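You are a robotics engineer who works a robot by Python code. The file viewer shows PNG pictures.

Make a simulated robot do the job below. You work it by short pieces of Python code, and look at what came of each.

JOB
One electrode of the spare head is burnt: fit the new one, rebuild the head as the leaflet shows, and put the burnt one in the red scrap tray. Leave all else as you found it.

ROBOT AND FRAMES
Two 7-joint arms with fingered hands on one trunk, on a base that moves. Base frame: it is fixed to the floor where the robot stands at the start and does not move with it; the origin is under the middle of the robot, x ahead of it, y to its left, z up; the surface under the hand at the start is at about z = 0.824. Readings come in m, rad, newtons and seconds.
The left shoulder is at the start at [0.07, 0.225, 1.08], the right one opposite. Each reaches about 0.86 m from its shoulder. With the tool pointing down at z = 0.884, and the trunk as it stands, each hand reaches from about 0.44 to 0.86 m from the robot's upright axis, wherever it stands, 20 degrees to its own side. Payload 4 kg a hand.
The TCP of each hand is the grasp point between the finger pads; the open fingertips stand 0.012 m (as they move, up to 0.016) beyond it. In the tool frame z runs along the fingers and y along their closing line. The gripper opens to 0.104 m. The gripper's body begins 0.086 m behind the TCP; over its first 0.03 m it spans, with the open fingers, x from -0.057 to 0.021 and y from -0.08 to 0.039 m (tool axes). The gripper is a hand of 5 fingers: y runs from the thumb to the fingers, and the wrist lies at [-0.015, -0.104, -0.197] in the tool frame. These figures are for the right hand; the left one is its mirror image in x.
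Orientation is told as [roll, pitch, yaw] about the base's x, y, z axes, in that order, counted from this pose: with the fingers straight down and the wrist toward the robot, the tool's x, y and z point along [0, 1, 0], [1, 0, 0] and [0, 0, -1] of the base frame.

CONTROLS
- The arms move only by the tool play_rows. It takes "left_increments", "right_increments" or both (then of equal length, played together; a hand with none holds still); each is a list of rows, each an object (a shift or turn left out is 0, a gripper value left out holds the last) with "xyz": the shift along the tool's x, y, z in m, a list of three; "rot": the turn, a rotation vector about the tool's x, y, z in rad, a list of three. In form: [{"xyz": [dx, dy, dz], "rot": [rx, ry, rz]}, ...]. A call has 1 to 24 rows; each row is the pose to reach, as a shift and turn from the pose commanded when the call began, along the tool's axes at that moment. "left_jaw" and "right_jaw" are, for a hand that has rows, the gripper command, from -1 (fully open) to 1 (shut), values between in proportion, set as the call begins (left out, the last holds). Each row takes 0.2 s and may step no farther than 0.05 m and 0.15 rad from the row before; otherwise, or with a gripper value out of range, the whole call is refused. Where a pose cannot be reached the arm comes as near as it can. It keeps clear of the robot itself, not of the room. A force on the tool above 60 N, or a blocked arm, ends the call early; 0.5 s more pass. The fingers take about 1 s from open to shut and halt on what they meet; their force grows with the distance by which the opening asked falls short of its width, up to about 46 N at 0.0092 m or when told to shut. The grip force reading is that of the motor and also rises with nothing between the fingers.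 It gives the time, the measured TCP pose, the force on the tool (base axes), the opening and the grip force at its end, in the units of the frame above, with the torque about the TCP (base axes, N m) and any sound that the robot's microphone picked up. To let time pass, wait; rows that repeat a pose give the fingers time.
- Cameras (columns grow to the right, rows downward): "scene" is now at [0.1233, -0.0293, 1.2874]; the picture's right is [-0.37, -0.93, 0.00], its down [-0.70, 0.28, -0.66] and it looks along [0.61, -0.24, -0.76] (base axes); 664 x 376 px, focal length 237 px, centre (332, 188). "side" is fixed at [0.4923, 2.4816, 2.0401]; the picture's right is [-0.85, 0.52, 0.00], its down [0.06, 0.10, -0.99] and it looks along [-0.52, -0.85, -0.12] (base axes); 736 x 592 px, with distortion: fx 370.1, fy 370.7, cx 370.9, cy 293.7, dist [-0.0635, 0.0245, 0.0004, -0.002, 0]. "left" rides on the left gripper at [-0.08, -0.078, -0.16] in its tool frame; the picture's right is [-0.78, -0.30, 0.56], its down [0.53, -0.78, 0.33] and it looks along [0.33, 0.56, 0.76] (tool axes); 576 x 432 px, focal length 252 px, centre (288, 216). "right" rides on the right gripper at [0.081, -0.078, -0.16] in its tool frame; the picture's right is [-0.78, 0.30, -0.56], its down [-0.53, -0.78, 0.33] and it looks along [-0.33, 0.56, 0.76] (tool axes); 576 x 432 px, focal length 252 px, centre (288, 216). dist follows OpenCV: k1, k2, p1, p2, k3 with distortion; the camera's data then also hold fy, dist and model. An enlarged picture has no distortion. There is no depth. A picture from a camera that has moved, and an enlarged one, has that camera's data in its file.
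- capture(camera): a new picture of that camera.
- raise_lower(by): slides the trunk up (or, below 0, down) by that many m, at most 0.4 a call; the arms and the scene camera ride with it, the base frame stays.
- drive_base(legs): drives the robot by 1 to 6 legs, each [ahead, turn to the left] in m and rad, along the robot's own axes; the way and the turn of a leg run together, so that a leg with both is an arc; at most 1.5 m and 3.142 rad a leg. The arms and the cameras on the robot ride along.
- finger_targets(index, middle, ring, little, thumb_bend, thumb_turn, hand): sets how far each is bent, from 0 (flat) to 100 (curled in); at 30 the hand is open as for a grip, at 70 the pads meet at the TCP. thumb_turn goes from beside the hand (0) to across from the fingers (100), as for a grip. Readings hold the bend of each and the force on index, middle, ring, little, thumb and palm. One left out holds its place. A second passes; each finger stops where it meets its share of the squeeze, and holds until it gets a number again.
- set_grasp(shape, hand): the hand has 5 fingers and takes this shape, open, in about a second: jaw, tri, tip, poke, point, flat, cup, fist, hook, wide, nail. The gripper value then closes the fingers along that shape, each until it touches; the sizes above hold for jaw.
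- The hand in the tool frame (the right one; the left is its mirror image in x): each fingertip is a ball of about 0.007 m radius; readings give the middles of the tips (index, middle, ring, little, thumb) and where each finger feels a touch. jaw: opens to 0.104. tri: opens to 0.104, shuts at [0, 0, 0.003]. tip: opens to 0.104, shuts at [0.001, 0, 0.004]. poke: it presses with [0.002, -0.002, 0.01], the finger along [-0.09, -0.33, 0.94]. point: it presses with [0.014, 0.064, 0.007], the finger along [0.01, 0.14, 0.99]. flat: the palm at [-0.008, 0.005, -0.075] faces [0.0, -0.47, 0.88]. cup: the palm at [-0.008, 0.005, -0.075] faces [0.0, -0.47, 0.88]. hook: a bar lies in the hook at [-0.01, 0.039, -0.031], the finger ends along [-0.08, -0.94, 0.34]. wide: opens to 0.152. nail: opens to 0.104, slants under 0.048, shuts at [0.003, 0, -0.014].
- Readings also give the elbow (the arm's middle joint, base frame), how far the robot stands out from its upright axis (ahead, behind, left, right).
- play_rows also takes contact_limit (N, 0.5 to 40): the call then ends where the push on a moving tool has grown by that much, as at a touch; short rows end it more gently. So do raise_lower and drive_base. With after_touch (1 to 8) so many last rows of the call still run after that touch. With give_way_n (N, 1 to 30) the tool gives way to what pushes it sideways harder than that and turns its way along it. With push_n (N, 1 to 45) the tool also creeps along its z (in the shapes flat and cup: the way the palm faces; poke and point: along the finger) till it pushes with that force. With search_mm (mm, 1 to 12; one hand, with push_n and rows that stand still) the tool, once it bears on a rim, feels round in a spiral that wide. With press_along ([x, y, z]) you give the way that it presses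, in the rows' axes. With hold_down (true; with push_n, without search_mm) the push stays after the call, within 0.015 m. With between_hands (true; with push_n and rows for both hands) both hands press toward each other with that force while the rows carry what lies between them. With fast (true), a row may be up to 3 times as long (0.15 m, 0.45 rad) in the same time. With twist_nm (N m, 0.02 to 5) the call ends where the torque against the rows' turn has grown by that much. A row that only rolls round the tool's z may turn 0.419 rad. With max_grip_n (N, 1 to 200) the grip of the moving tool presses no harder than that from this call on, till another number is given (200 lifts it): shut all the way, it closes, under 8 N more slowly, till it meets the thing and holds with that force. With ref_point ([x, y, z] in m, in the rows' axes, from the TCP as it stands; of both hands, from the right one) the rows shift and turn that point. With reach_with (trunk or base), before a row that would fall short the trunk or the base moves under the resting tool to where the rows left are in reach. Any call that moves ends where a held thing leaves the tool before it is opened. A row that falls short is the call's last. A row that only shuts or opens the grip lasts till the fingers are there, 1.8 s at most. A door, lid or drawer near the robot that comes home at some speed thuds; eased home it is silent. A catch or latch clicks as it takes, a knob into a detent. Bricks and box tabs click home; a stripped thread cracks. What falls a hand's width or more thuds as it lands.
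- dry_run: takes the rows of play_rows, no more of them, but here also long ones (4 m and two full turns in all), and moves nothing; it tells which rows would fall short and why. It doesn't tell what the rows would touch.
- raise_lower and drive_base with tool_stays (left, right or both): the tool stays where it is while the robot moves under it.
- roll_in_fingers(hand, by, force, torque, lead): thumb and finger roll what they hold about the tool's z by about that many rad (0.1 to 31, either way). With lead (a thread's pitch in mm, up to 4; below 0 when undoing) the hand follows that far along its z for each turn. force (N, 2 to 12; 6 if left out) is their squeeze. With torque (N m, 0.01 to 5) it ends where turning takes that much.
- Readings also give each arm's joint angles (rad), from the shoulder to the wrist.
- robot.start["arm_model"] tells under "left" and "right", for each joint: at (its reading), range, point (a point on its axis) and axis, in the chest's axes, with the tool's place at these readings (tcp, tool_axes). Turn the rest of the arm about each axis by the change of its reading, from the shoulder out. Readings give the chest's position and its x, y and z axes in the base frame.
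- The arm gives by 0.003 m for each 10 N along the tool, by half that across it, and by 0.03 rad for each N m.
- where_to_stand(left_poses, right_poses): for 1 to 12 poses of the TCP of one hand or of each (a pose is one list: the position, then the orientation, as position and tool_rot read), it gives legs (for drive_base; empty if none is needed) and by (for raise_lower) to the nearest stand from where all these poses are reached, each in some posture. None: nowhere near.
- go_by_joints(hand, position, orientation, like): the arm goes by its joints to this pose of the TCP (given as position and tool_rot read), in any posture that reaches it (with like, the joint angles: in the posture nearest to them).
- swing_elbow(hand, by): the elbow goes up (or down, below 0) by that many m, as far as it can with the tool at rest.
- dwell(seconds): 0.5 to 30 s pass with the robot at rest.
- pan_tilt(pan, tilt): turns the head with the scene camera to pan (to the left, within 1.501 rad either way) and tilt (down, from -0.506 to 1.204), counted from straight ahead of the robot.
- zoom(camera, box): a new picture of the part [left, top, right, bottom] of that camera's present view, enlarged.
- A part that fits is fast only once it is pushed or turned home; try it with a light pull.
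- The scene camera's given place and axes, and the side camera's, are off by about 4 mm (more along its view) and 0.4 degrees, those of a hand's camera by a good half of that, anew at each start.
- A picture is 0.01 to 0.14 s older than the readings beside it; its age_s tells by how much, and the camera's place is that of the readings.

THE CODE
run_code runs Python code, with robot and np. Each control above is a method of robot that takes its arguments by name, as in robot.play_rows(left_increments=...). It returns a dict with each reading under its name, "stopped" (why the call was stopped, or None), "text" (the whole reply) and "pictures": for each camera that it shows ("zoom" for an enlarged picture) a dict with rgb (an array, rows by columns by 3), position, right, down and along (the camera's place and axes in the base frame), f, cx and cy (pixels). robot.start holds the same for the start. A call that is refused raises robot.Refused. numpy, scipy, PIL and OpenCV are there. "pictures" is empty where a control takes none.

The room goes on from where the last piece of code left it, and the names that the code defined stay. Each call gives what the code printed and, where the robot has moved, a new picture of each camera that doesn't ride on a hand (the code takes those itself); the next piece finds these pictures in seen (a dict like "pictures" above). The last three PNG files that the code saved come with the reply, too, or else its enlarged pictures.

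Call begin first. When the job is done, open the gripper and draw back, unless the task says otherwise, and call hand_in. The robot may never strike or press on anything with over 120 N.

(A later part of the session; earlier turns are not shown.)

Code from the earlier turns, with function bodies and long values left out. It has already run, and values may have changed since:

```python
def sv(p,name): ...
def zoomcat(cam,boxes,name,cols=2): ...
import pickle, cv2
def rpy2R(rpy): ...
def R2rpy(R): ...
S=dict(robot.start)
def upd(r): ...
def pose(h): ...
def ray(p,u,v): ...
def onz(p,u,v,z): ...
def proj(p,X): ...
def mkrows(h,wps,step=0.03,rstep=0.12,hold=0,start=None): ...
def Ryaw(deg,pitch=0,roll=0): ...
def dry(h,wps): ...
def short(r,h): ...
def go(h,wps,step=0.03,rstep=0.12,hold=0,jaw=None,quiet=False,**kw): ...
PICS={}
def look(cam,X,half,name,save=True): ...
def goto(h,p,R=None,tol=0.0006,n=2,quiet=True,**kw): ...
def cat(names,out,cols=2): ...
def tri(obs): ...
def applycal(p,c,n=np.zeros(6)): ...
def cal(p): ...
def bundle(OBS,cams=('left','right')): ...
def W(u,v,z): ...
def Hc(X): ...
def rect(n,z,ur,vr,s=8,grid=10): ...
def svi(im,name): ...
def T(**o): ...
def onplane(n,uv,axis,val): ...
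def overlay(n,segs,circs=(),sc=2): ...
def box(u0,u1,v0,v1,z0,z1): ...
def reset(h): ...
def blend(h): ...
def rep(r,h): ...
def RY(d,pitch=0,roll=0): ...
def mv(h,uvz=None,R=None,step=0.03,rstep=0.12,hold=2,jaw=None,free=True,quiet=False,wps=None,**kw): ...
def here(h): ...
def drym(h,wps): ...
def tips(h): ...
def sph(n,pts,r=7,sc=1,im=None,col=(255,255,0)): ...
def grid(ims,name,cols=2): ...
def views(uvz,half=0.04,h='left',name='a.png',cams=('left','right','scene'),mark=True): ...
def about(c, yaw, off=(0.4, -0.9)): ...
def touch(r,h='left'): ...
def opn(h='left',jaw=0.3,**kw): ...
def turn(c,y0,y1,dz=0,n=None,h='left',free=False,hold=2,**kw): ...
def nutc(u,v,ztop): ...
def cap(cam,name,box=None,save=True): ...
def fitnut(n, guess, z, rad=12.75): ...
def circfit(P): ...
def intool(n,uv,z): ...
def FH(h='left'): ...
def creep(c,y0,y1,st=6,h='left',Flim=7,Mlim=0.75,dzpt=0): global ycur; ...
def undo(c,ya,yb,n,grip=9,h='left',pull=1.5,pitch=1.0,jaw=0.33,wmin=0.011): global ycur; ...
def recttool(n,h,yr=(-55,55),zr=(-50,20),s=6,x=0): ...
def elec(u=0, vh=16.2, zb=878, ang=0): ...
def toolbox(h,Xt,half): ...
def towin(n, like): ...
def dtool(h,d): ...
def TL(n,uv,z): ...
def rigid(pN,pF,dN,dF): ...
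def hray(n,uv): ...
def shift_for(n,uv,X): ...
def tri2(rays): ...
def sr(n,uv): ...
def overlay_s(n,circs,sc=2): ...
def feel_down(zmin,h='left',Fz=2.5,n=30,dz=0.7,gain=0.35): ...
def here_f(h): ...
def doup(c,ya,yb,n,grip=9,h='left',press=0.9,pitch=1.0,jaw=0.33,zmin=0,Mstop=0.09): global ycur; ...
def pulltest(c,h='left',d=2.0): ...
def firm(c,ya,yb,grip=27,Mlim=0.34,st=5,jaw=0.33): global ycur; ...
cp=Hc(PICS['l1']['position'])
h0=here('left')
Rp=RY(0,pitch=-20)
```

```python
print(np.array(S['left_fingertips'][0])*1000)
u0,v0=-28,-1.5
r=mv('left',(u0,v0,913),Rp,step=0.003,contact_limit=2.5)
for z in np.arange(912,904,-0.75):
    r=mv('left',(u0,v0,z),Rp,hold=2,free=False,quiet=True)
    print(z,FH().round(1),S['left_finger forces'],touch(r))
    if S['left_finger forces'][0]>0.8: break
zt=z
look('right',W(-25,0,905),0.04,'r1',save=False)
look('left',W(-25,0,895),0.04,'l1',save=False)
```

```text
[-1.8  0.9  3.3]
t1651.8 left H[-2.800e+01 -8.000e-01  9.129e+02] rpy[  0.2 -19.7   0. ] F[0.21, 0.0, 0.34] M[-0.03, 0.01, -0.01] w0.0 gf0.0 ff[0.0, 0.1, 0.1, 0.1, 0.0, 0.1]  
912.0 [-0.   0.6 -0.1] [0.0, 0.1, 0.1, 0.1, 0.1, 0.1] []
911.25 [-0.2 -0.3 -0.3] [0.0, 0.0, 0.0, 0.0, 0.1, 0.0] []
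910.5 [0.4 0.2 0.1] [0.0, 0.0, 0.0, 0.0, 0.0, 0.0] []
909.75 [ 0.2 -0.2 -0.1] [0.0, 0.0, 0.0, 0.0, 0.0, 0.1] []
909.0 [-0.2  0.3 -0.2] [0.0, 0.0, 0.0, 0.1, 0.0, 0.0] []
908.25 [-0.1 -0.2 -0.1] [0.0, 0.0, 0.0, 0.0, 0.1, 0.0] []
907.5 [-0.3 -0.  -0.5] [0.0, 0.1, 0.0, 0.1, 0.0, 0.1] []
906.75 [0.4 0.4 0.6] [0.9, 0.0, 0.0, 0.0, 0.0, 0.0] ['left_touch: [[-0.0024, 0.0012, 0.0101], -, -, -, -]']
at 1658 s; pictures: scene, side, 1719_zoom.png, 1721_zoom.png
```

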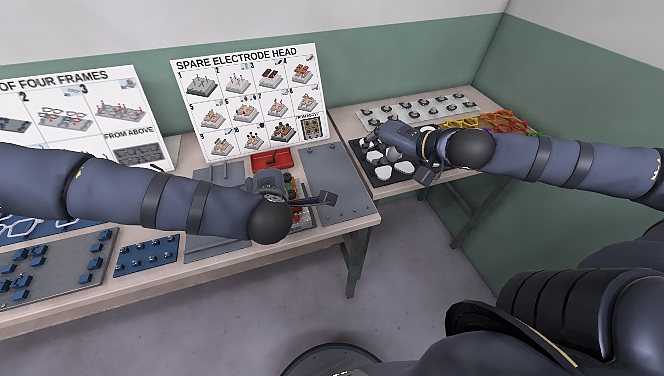

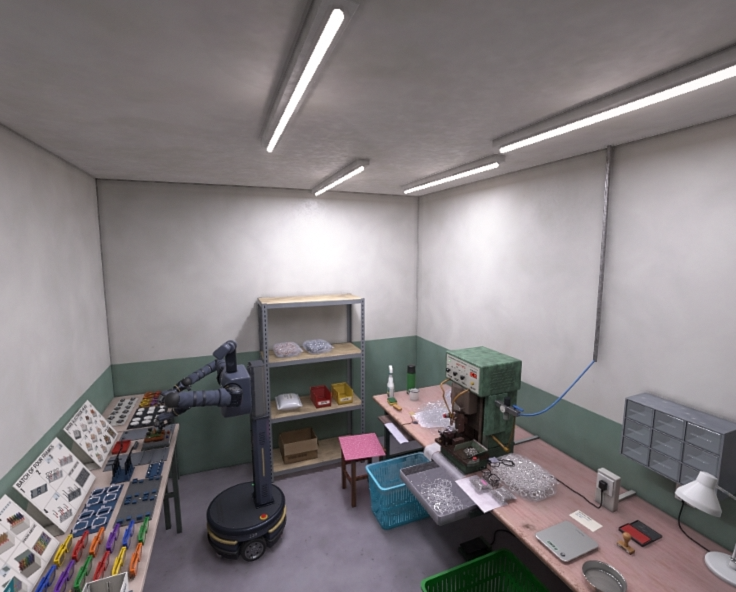

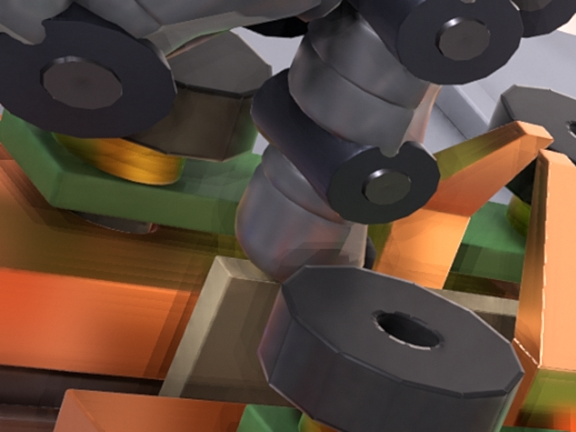

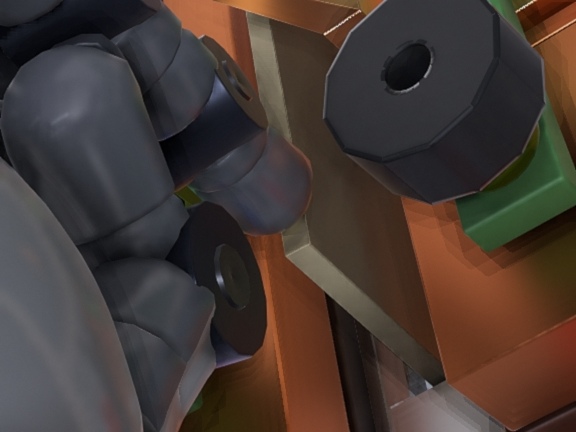

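```python
r=mv('left',(u0,v0,zt-0.3),Rp,hold=2,free=False,quiet=True)
for dv in (1.1,2.2,3.3):
    r=mv('left',(u0,v0+dv,zt-0.3),Rp,hold=2,free=False,quiet=True)
    print(dv,FH().round(1),S['left_finger forces'],touch(r))
look('left',W(-25,0,895),0.04,'l1',save=False)
r=mv('left',(u0,v0+3.3,zt+4),Rp,step=0.001,hold=2,free=False,quiet=True)
r=mv('left',(u0-3,v0+3.3,960),Rp,step=0.01)
r=mv('left',(0,92.4,985),RY(10),step=0.025)
look('left',W(0,0,890),0.07,'l2',save=False)
look('scene',W(0,0,890),0.12,'s1',save=False)
print(Hc(PICS['l2']['position']))
svi(np.hstack([rect('l2',898,(-45,45),(-25,25),s=8),rect('l2',865,(-45,45),(-25,25),s=8),rect('s1',898,(-45,45),(-25,25),s=8)]),'a.png')
```

```text
1.1 [ 0.4 -0.2  0.6] [0.7, 0.0, 0.0, 0.1, 0.1, 0.1] ['left_touch: [[-0.0021, 0.0, 0.0102], -, -, -, -]']
2.2 [ 0.3 -0.2  0.4] [0.3, 0.0, 0.0, 0.1, 0.0, 0.0] ['left_touch: [[-0.0024, -0.0031, 0.0094], -, -, -, -]']
3.3 [0.3 0.2 0.3] [0.4, 0.0, 0.0, 0.0, 0.0, 0.1] ['left_touch: [[-0.0017, -0.003, 0.0095], -, -, -, -]']
t1663.9 left H[-32.1   2.3 960.4] rpy[  0.2 -19.6  -0.1] F[0.44, -0.14, 0.15] M[-0.01, 0.0, -0.01] w0.0 gf0.1 ff[0.0, 0.1, 0.0, 0.0, 0.0, 0.0]  
t1665.3 left H[  1.1  92.4 985.6] rpy[-0.3 -0.2 10. ] F[0.03, -0.05, 0.14] M[-0.04, 0.02, 0.0] w0.0 gf0.1 ff[0.1, 0.0, 0.0, 0.1, 0.1, 0.0]  
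[-6.2700e+01 -3.0000e-01  1.1452e+03]
at 1665 s; pictures: scene, side, a.png
```

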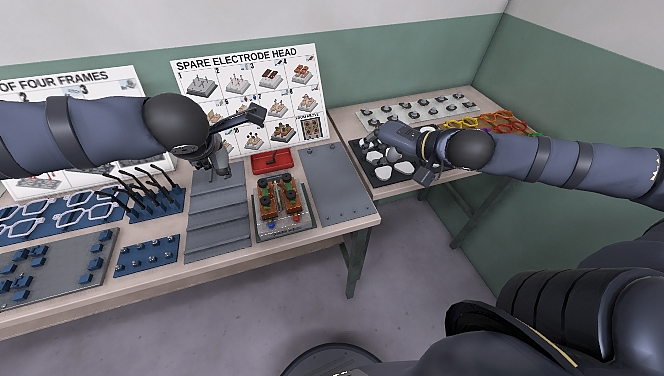

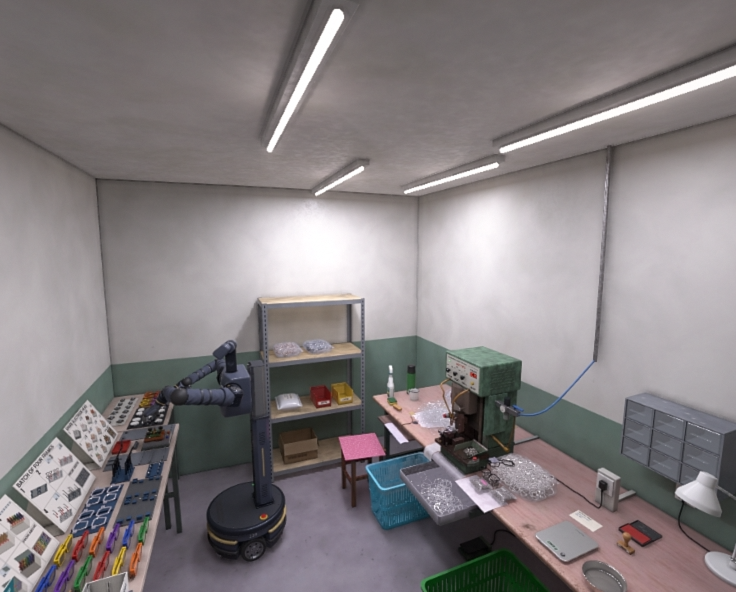

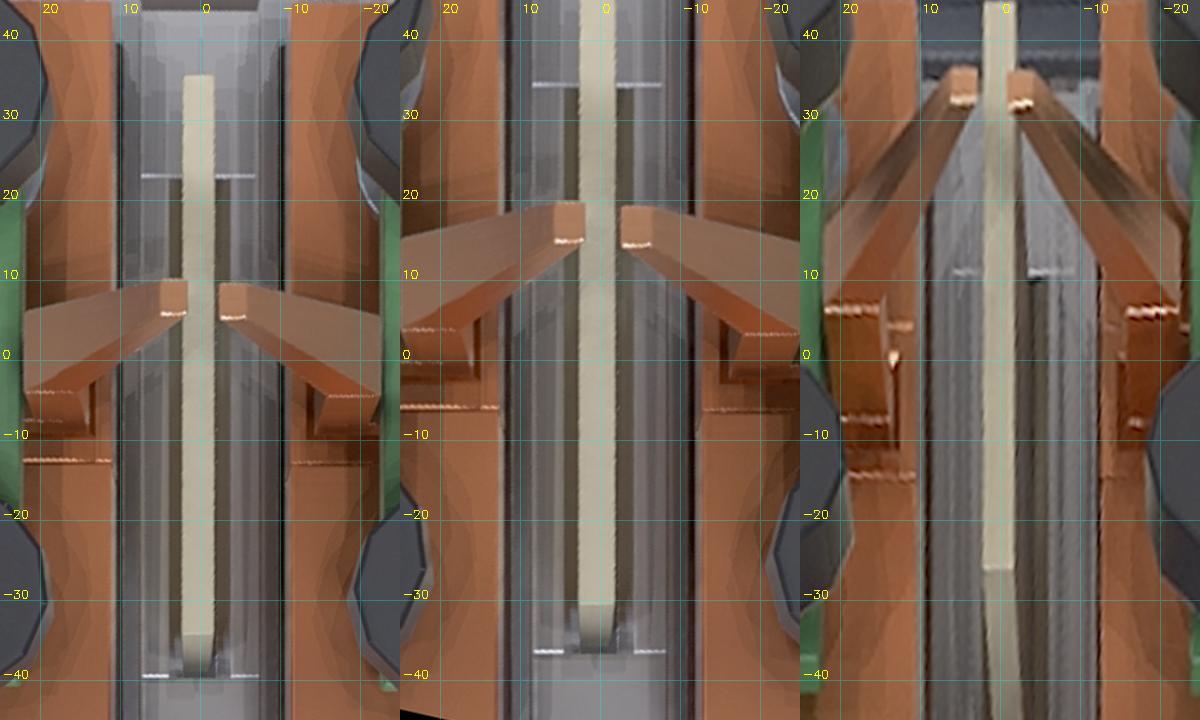

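```python
look('left',W(0,0,890),0.10,'l3',save=False)
look('left',W(190,0,850),0.07,'l4',save=False)
r=mv('left',(-60,230,1000),RY(0),step=0.03)
look('scene',W(0,0,880),0.14,'s2',save=False)
look('right',W(0,0,900),0.08,'r1',save=False)
grid([PICS[n]['rgb'] for n in ('l3','l4','s2','r1')],'a.png')
cap('scene','s3',[165,38,335,170],save=False)
cap('scene','s4',[262,88,334,150],save=False)
svi(cv2.resize(PICS['s3']['rgb'],None,fx=2,fy=2,interpolation=cv2.INTER_CUBIC),'b.png')
svi(cv2.resize(PICS['s4']['rgb'],None,fx=2,fy=2,interpolation=cv2.INTER_CUBIC),'c.png')
```

```text
t1667.2 left H[-61.3 229.6 999.4] rpy[-0.2  0.2 -0. ] F[0.34, -0.01, -0.09] M[0.0, -0.01, -0.02] w0.0 gf0.0 ff[0.1, 0.0, 0.0, 0.1, 0.1, 0.1]
at 1667 s; pictures: scene, side, a.png, b.png, c.png
```

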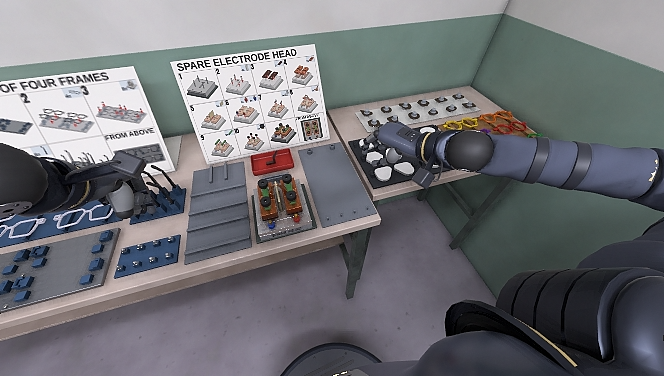

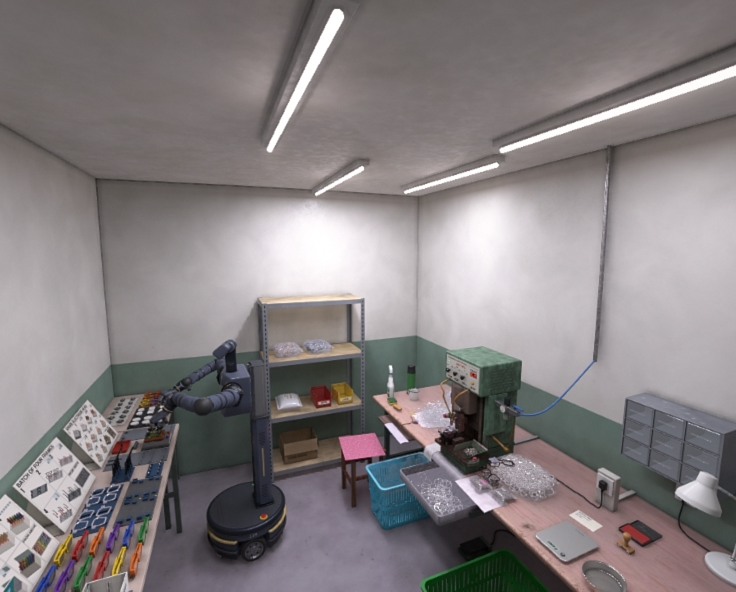

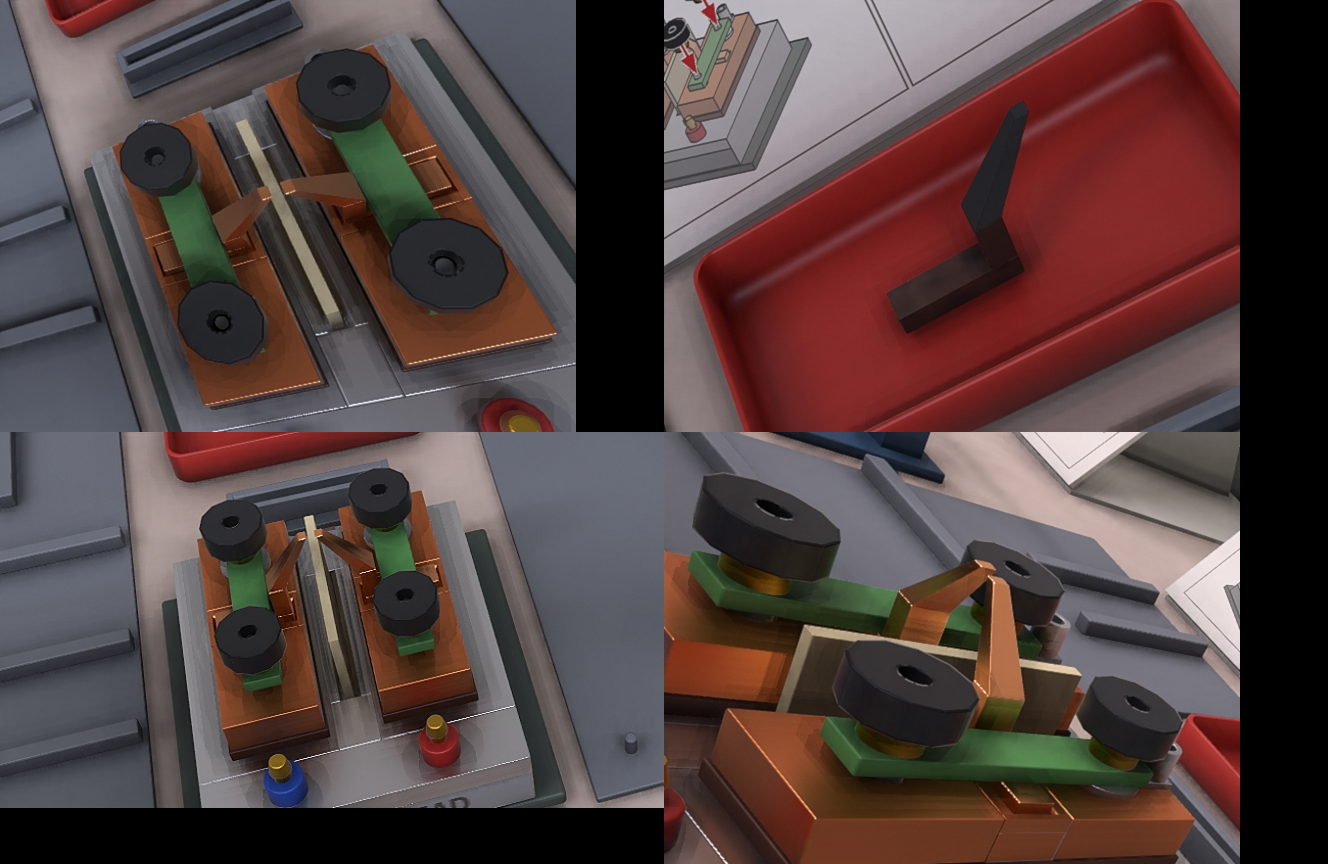

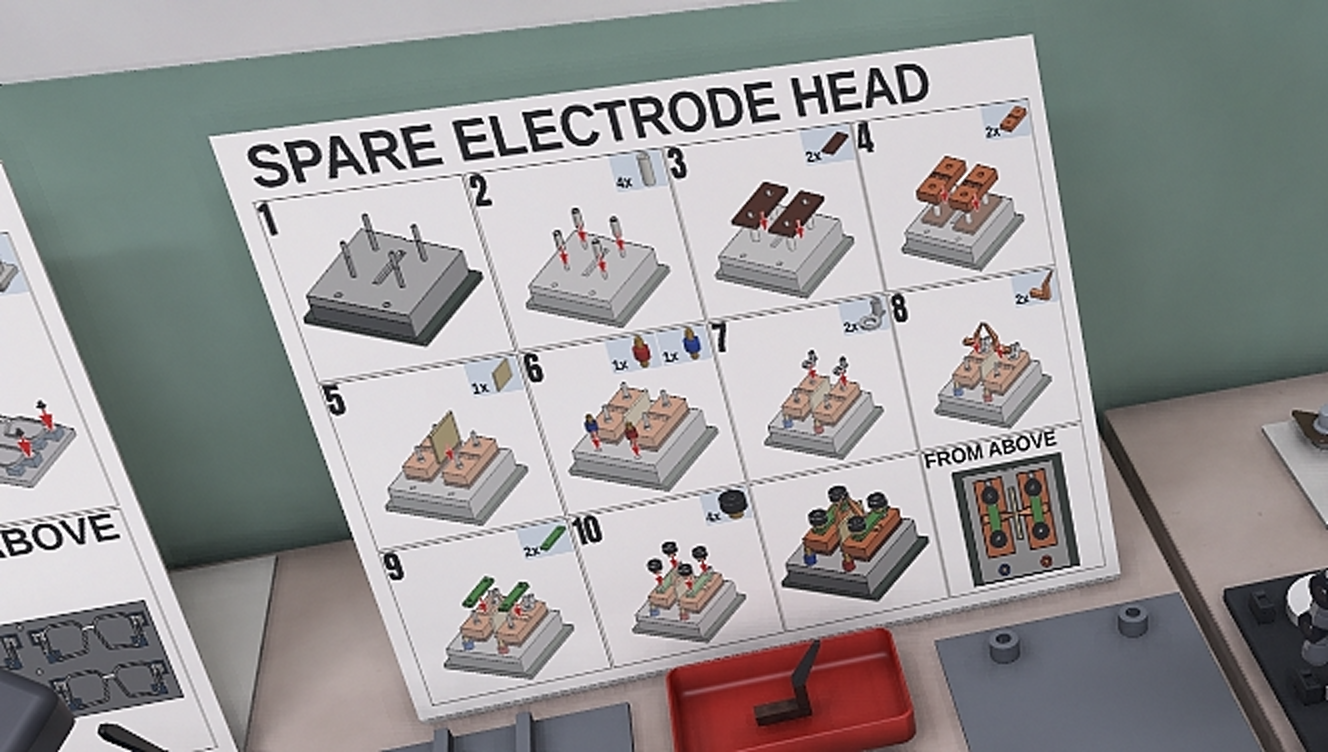

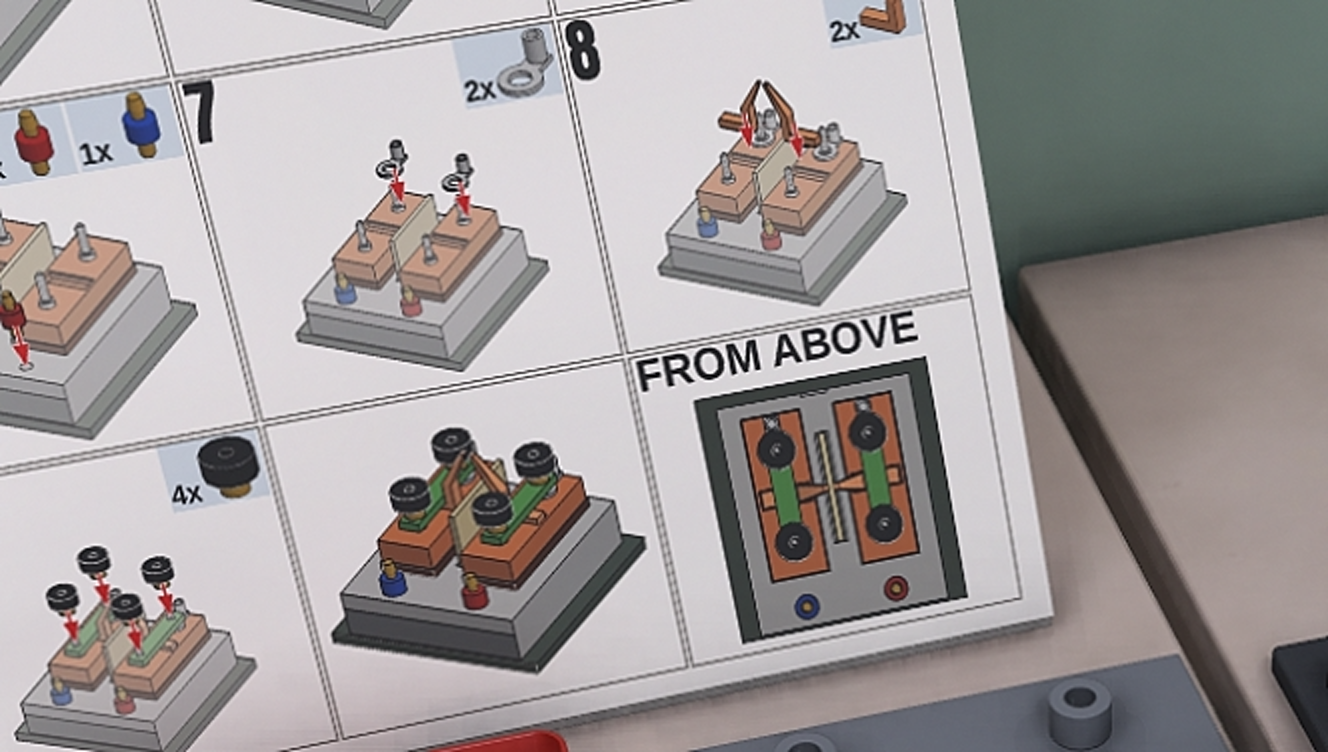

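```python
Rl=RY(-30,pitch=-30)
print(drym('left',[((-30,200,985),Rl)]))
r=mv('left',(-30,200,985),Rl,step=0.02)
look('left',W(0,31,895),0.06,'l5',save=False)
print(Hc(PICS['l5']['position']))
svi(cv2.resize(PICS['l5']['rgb'],None,fx=2,fy=2,interpolation=cv2.INTER_CUBIC),'a.png')
```

```text
every row is in reach
t1669.2 left H[-31.  201.7 985.9] rpy[ -0.1 -29.9 -29.9] F[-0.08, -0.02, 0.41] M[-0.01, 0.03, 0.0] w0.0 gf0.1 ff[0.1, 0.0, 0.0, 0.0, 0.0, 0.0]  
[-198.2  204.3 1084.8]
at 1669 s; pictures: scene, side, a.png
```

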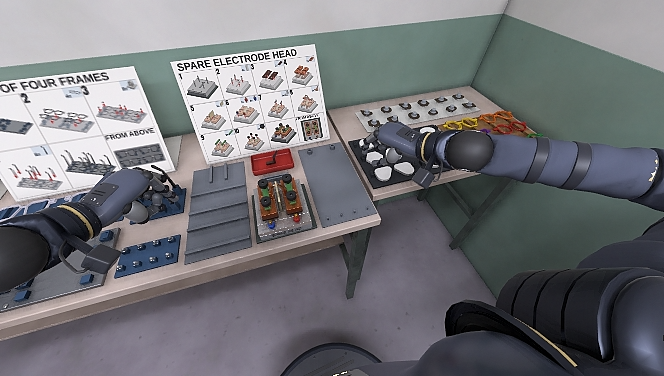

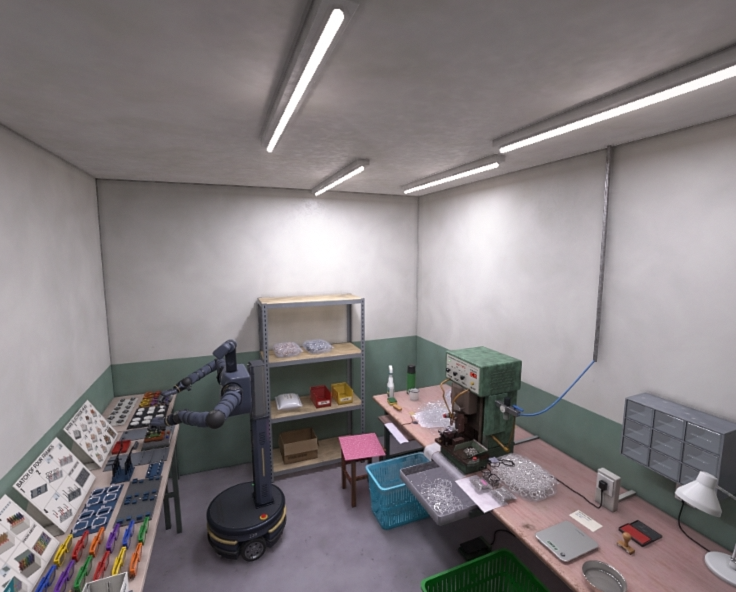

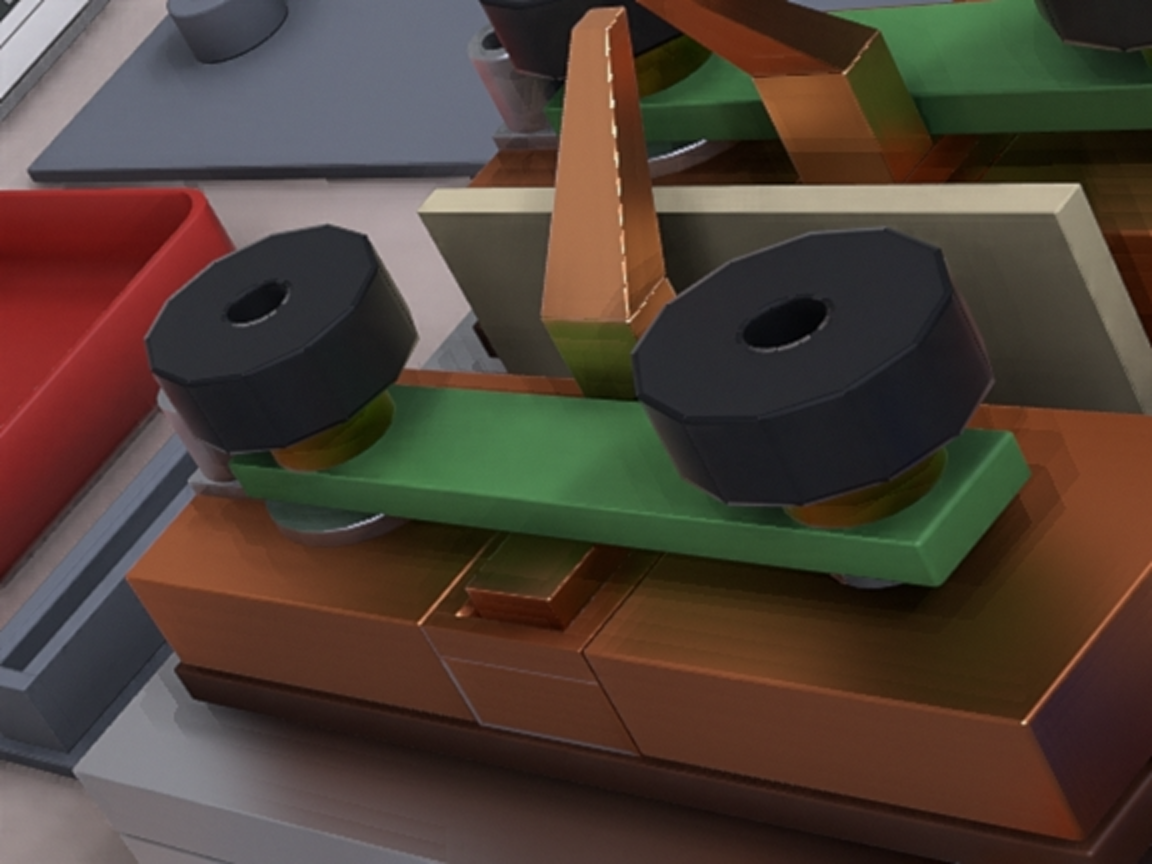

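```python
def ray_(n,px):
    p=cal(PICS[n]); d=p['along']+p['right']*(px[0]-p['cx'])/p['f']+p['down']*(px[1]-p['cy'])/p['f']; return p['position'],d/np.linalg.norm(d)
def tri_(obs):
    A=np.zeros((3,3));b=np.zeros(3)
    for n,px in obs:
        o,d=ray_(n,px); M=np.eye(3)-np.outer(d,d); A+=M; b+=M@o
    return Hc(np.linalg.solve(A,b))
for nm,a,b in (('nearL',(112,78),(222,323)),('farL',(355,137),(155,157)),('nearR',(252,244),(444,264)),('farR',(479,266),(342,85))):
    print(nm,tri_([('r1',a),('l3',b)]))
print(drym('left',[((-60,230,1060),RY(0,pitch=-15))]), drym('right',[((-60,-240,1060),RY(10,pitch=-15))]))
r=mv('left',(-60,230,1060),RY(0,pitch=-15),step=0.02)
r=mv('right',(-60,-240,1060),RY(10,pitch=-15),step=0.02)
r=upd(robot.set_grasp(shape='jaw',hand='left')); r=upd(robot.set_grasp(shape='jaw',hand='right'))
r=mv('left',None,None,jaw=-1,hold=3); r=mv('right',None,None,jaw=-1,hold=3)
```

```text
nearL [-30.   30.1 909.9]
farL [ 30.5  30.8 909.7]
nearR [-29.6 -31.1 909.3]
farR [ 30.  -31.5 912.1]
every row is in reach every row is in reach
t1670.8 left H[ -60.8  231.4 1060.1] rpy[ -0.2 -14.9  -0.1] F[-0.57, 0.03, 0.28] M[0.03, -0.02, 0.02] w0.0 gf0.0 ff[0.0, 0.0, 0.0, 0.0, 0.0, 0.0]  
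t1672.8 right H[ -63.6 -240.4 1062.2] rpy[  0.1 -14.9  10.2] F[-0.18, -0.23, -0.23] M[0.01, 0.0, -0.02] w0.0211 gf0.1 ff[0.0, 0.0, 0.0, 0.1, 0.1, 0.1]  
t1675.5 left H[ -61.   231.2 1060. ] rpy[ -0.2 -14.9  -0.1] F[0.26, 0.09, -0.21] M[0.02, -0.01, -0.01] w0.0975 gf0.0 ff[0.0, 0.0, 0.0, 0.0, 0.0, 0.0]  
t1676.4 right H[ -63.4 -240.2 1062.1] rpy[  0.3 -15.    9.6] F[0.29, -0.2, 0.24] M[0.01, 0.0, -0.04] w0.1028 gf0.0 ff[0.0, 0.0, 0.1, 0.0, 0.1, 0.0]
at 1676 s; pictures: scene, side
```

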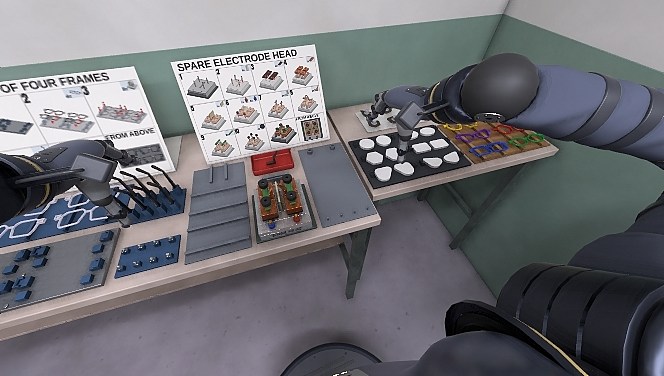

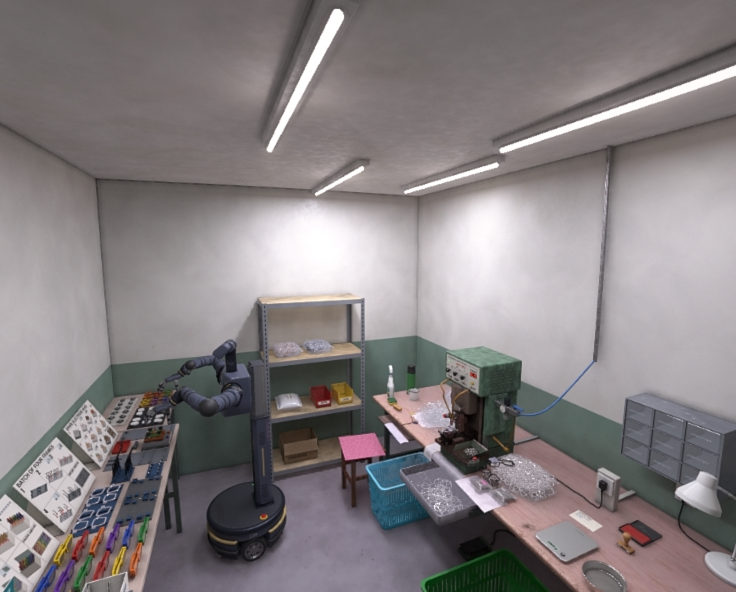

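```python
ims=[]
for n in ('r1','l3'):
    ims.append(np.hstack([rect(n,910,(uu-16,uu+16),(vv-16,vv+16),s=10,grid=10) for uu,vv in((-30,31),(30,31),(-30,-31),(30,-31))]))
svi(np.vstack(ims),'a.png')
print(Hc(PICS['r1']['position']),Hc(PICS['l3']['position']))
print(drym('right',[((20,-200,985),RY(30,pitch=-30))]))
```

```text
[-178.8 -242.9 1059.1] [-6.2700e+01 -3.0000e-01  1.1452e+03]
every row is in reach
at 1678 s; pictures: scene, side, a.png
```

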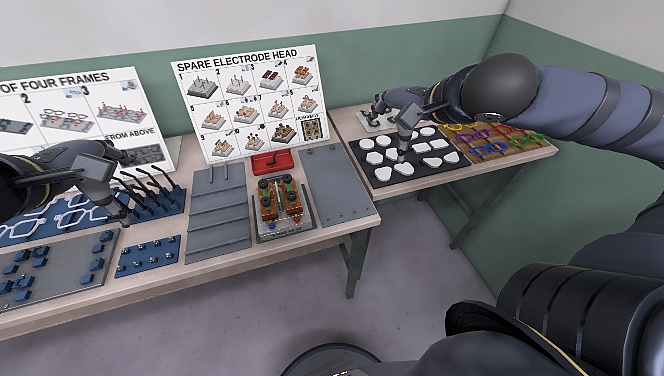

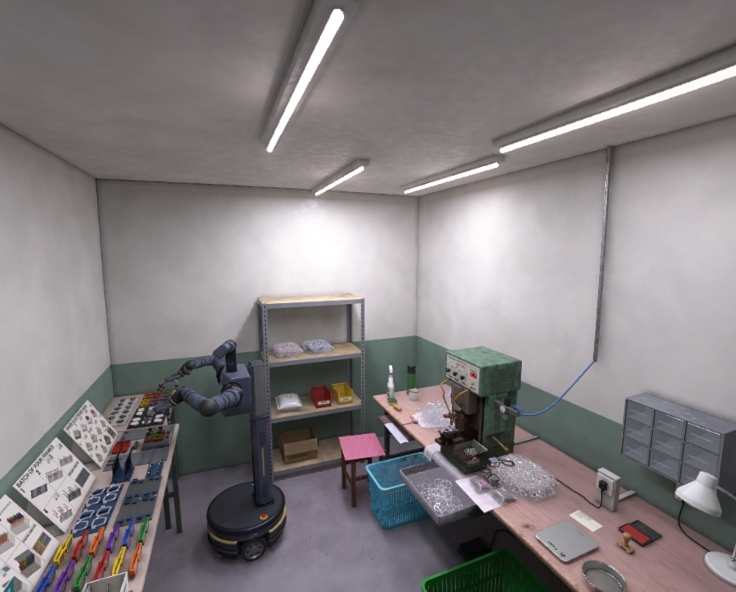

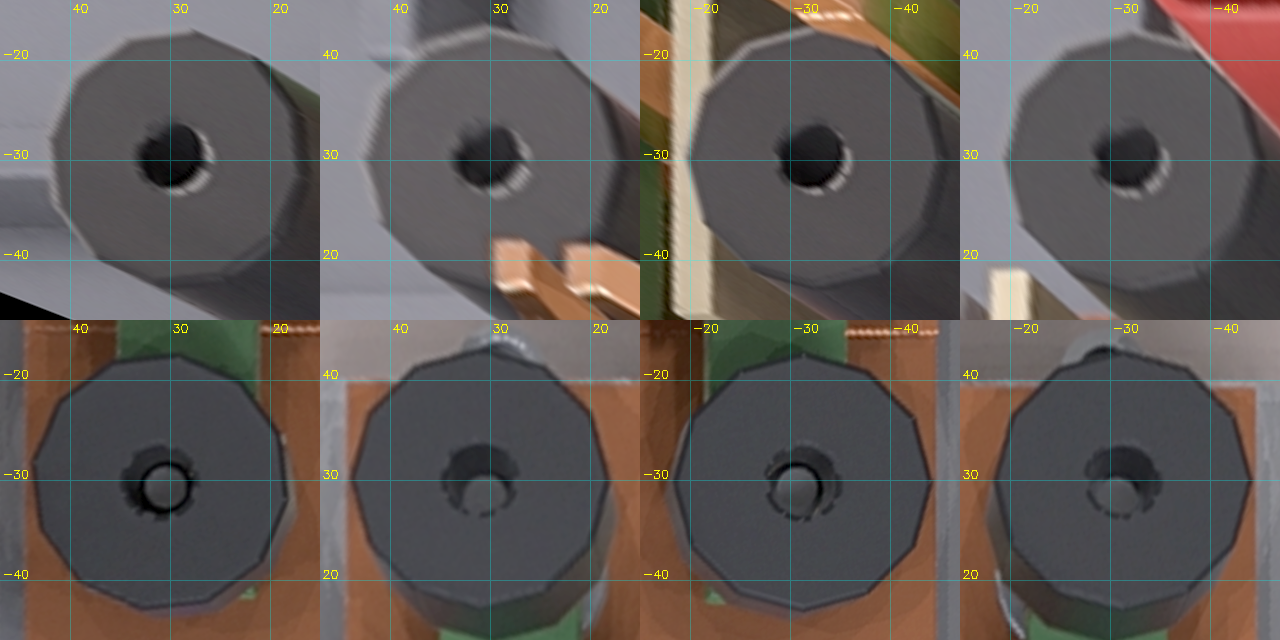

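Request:
hand_in()

```text
Handed in.
```

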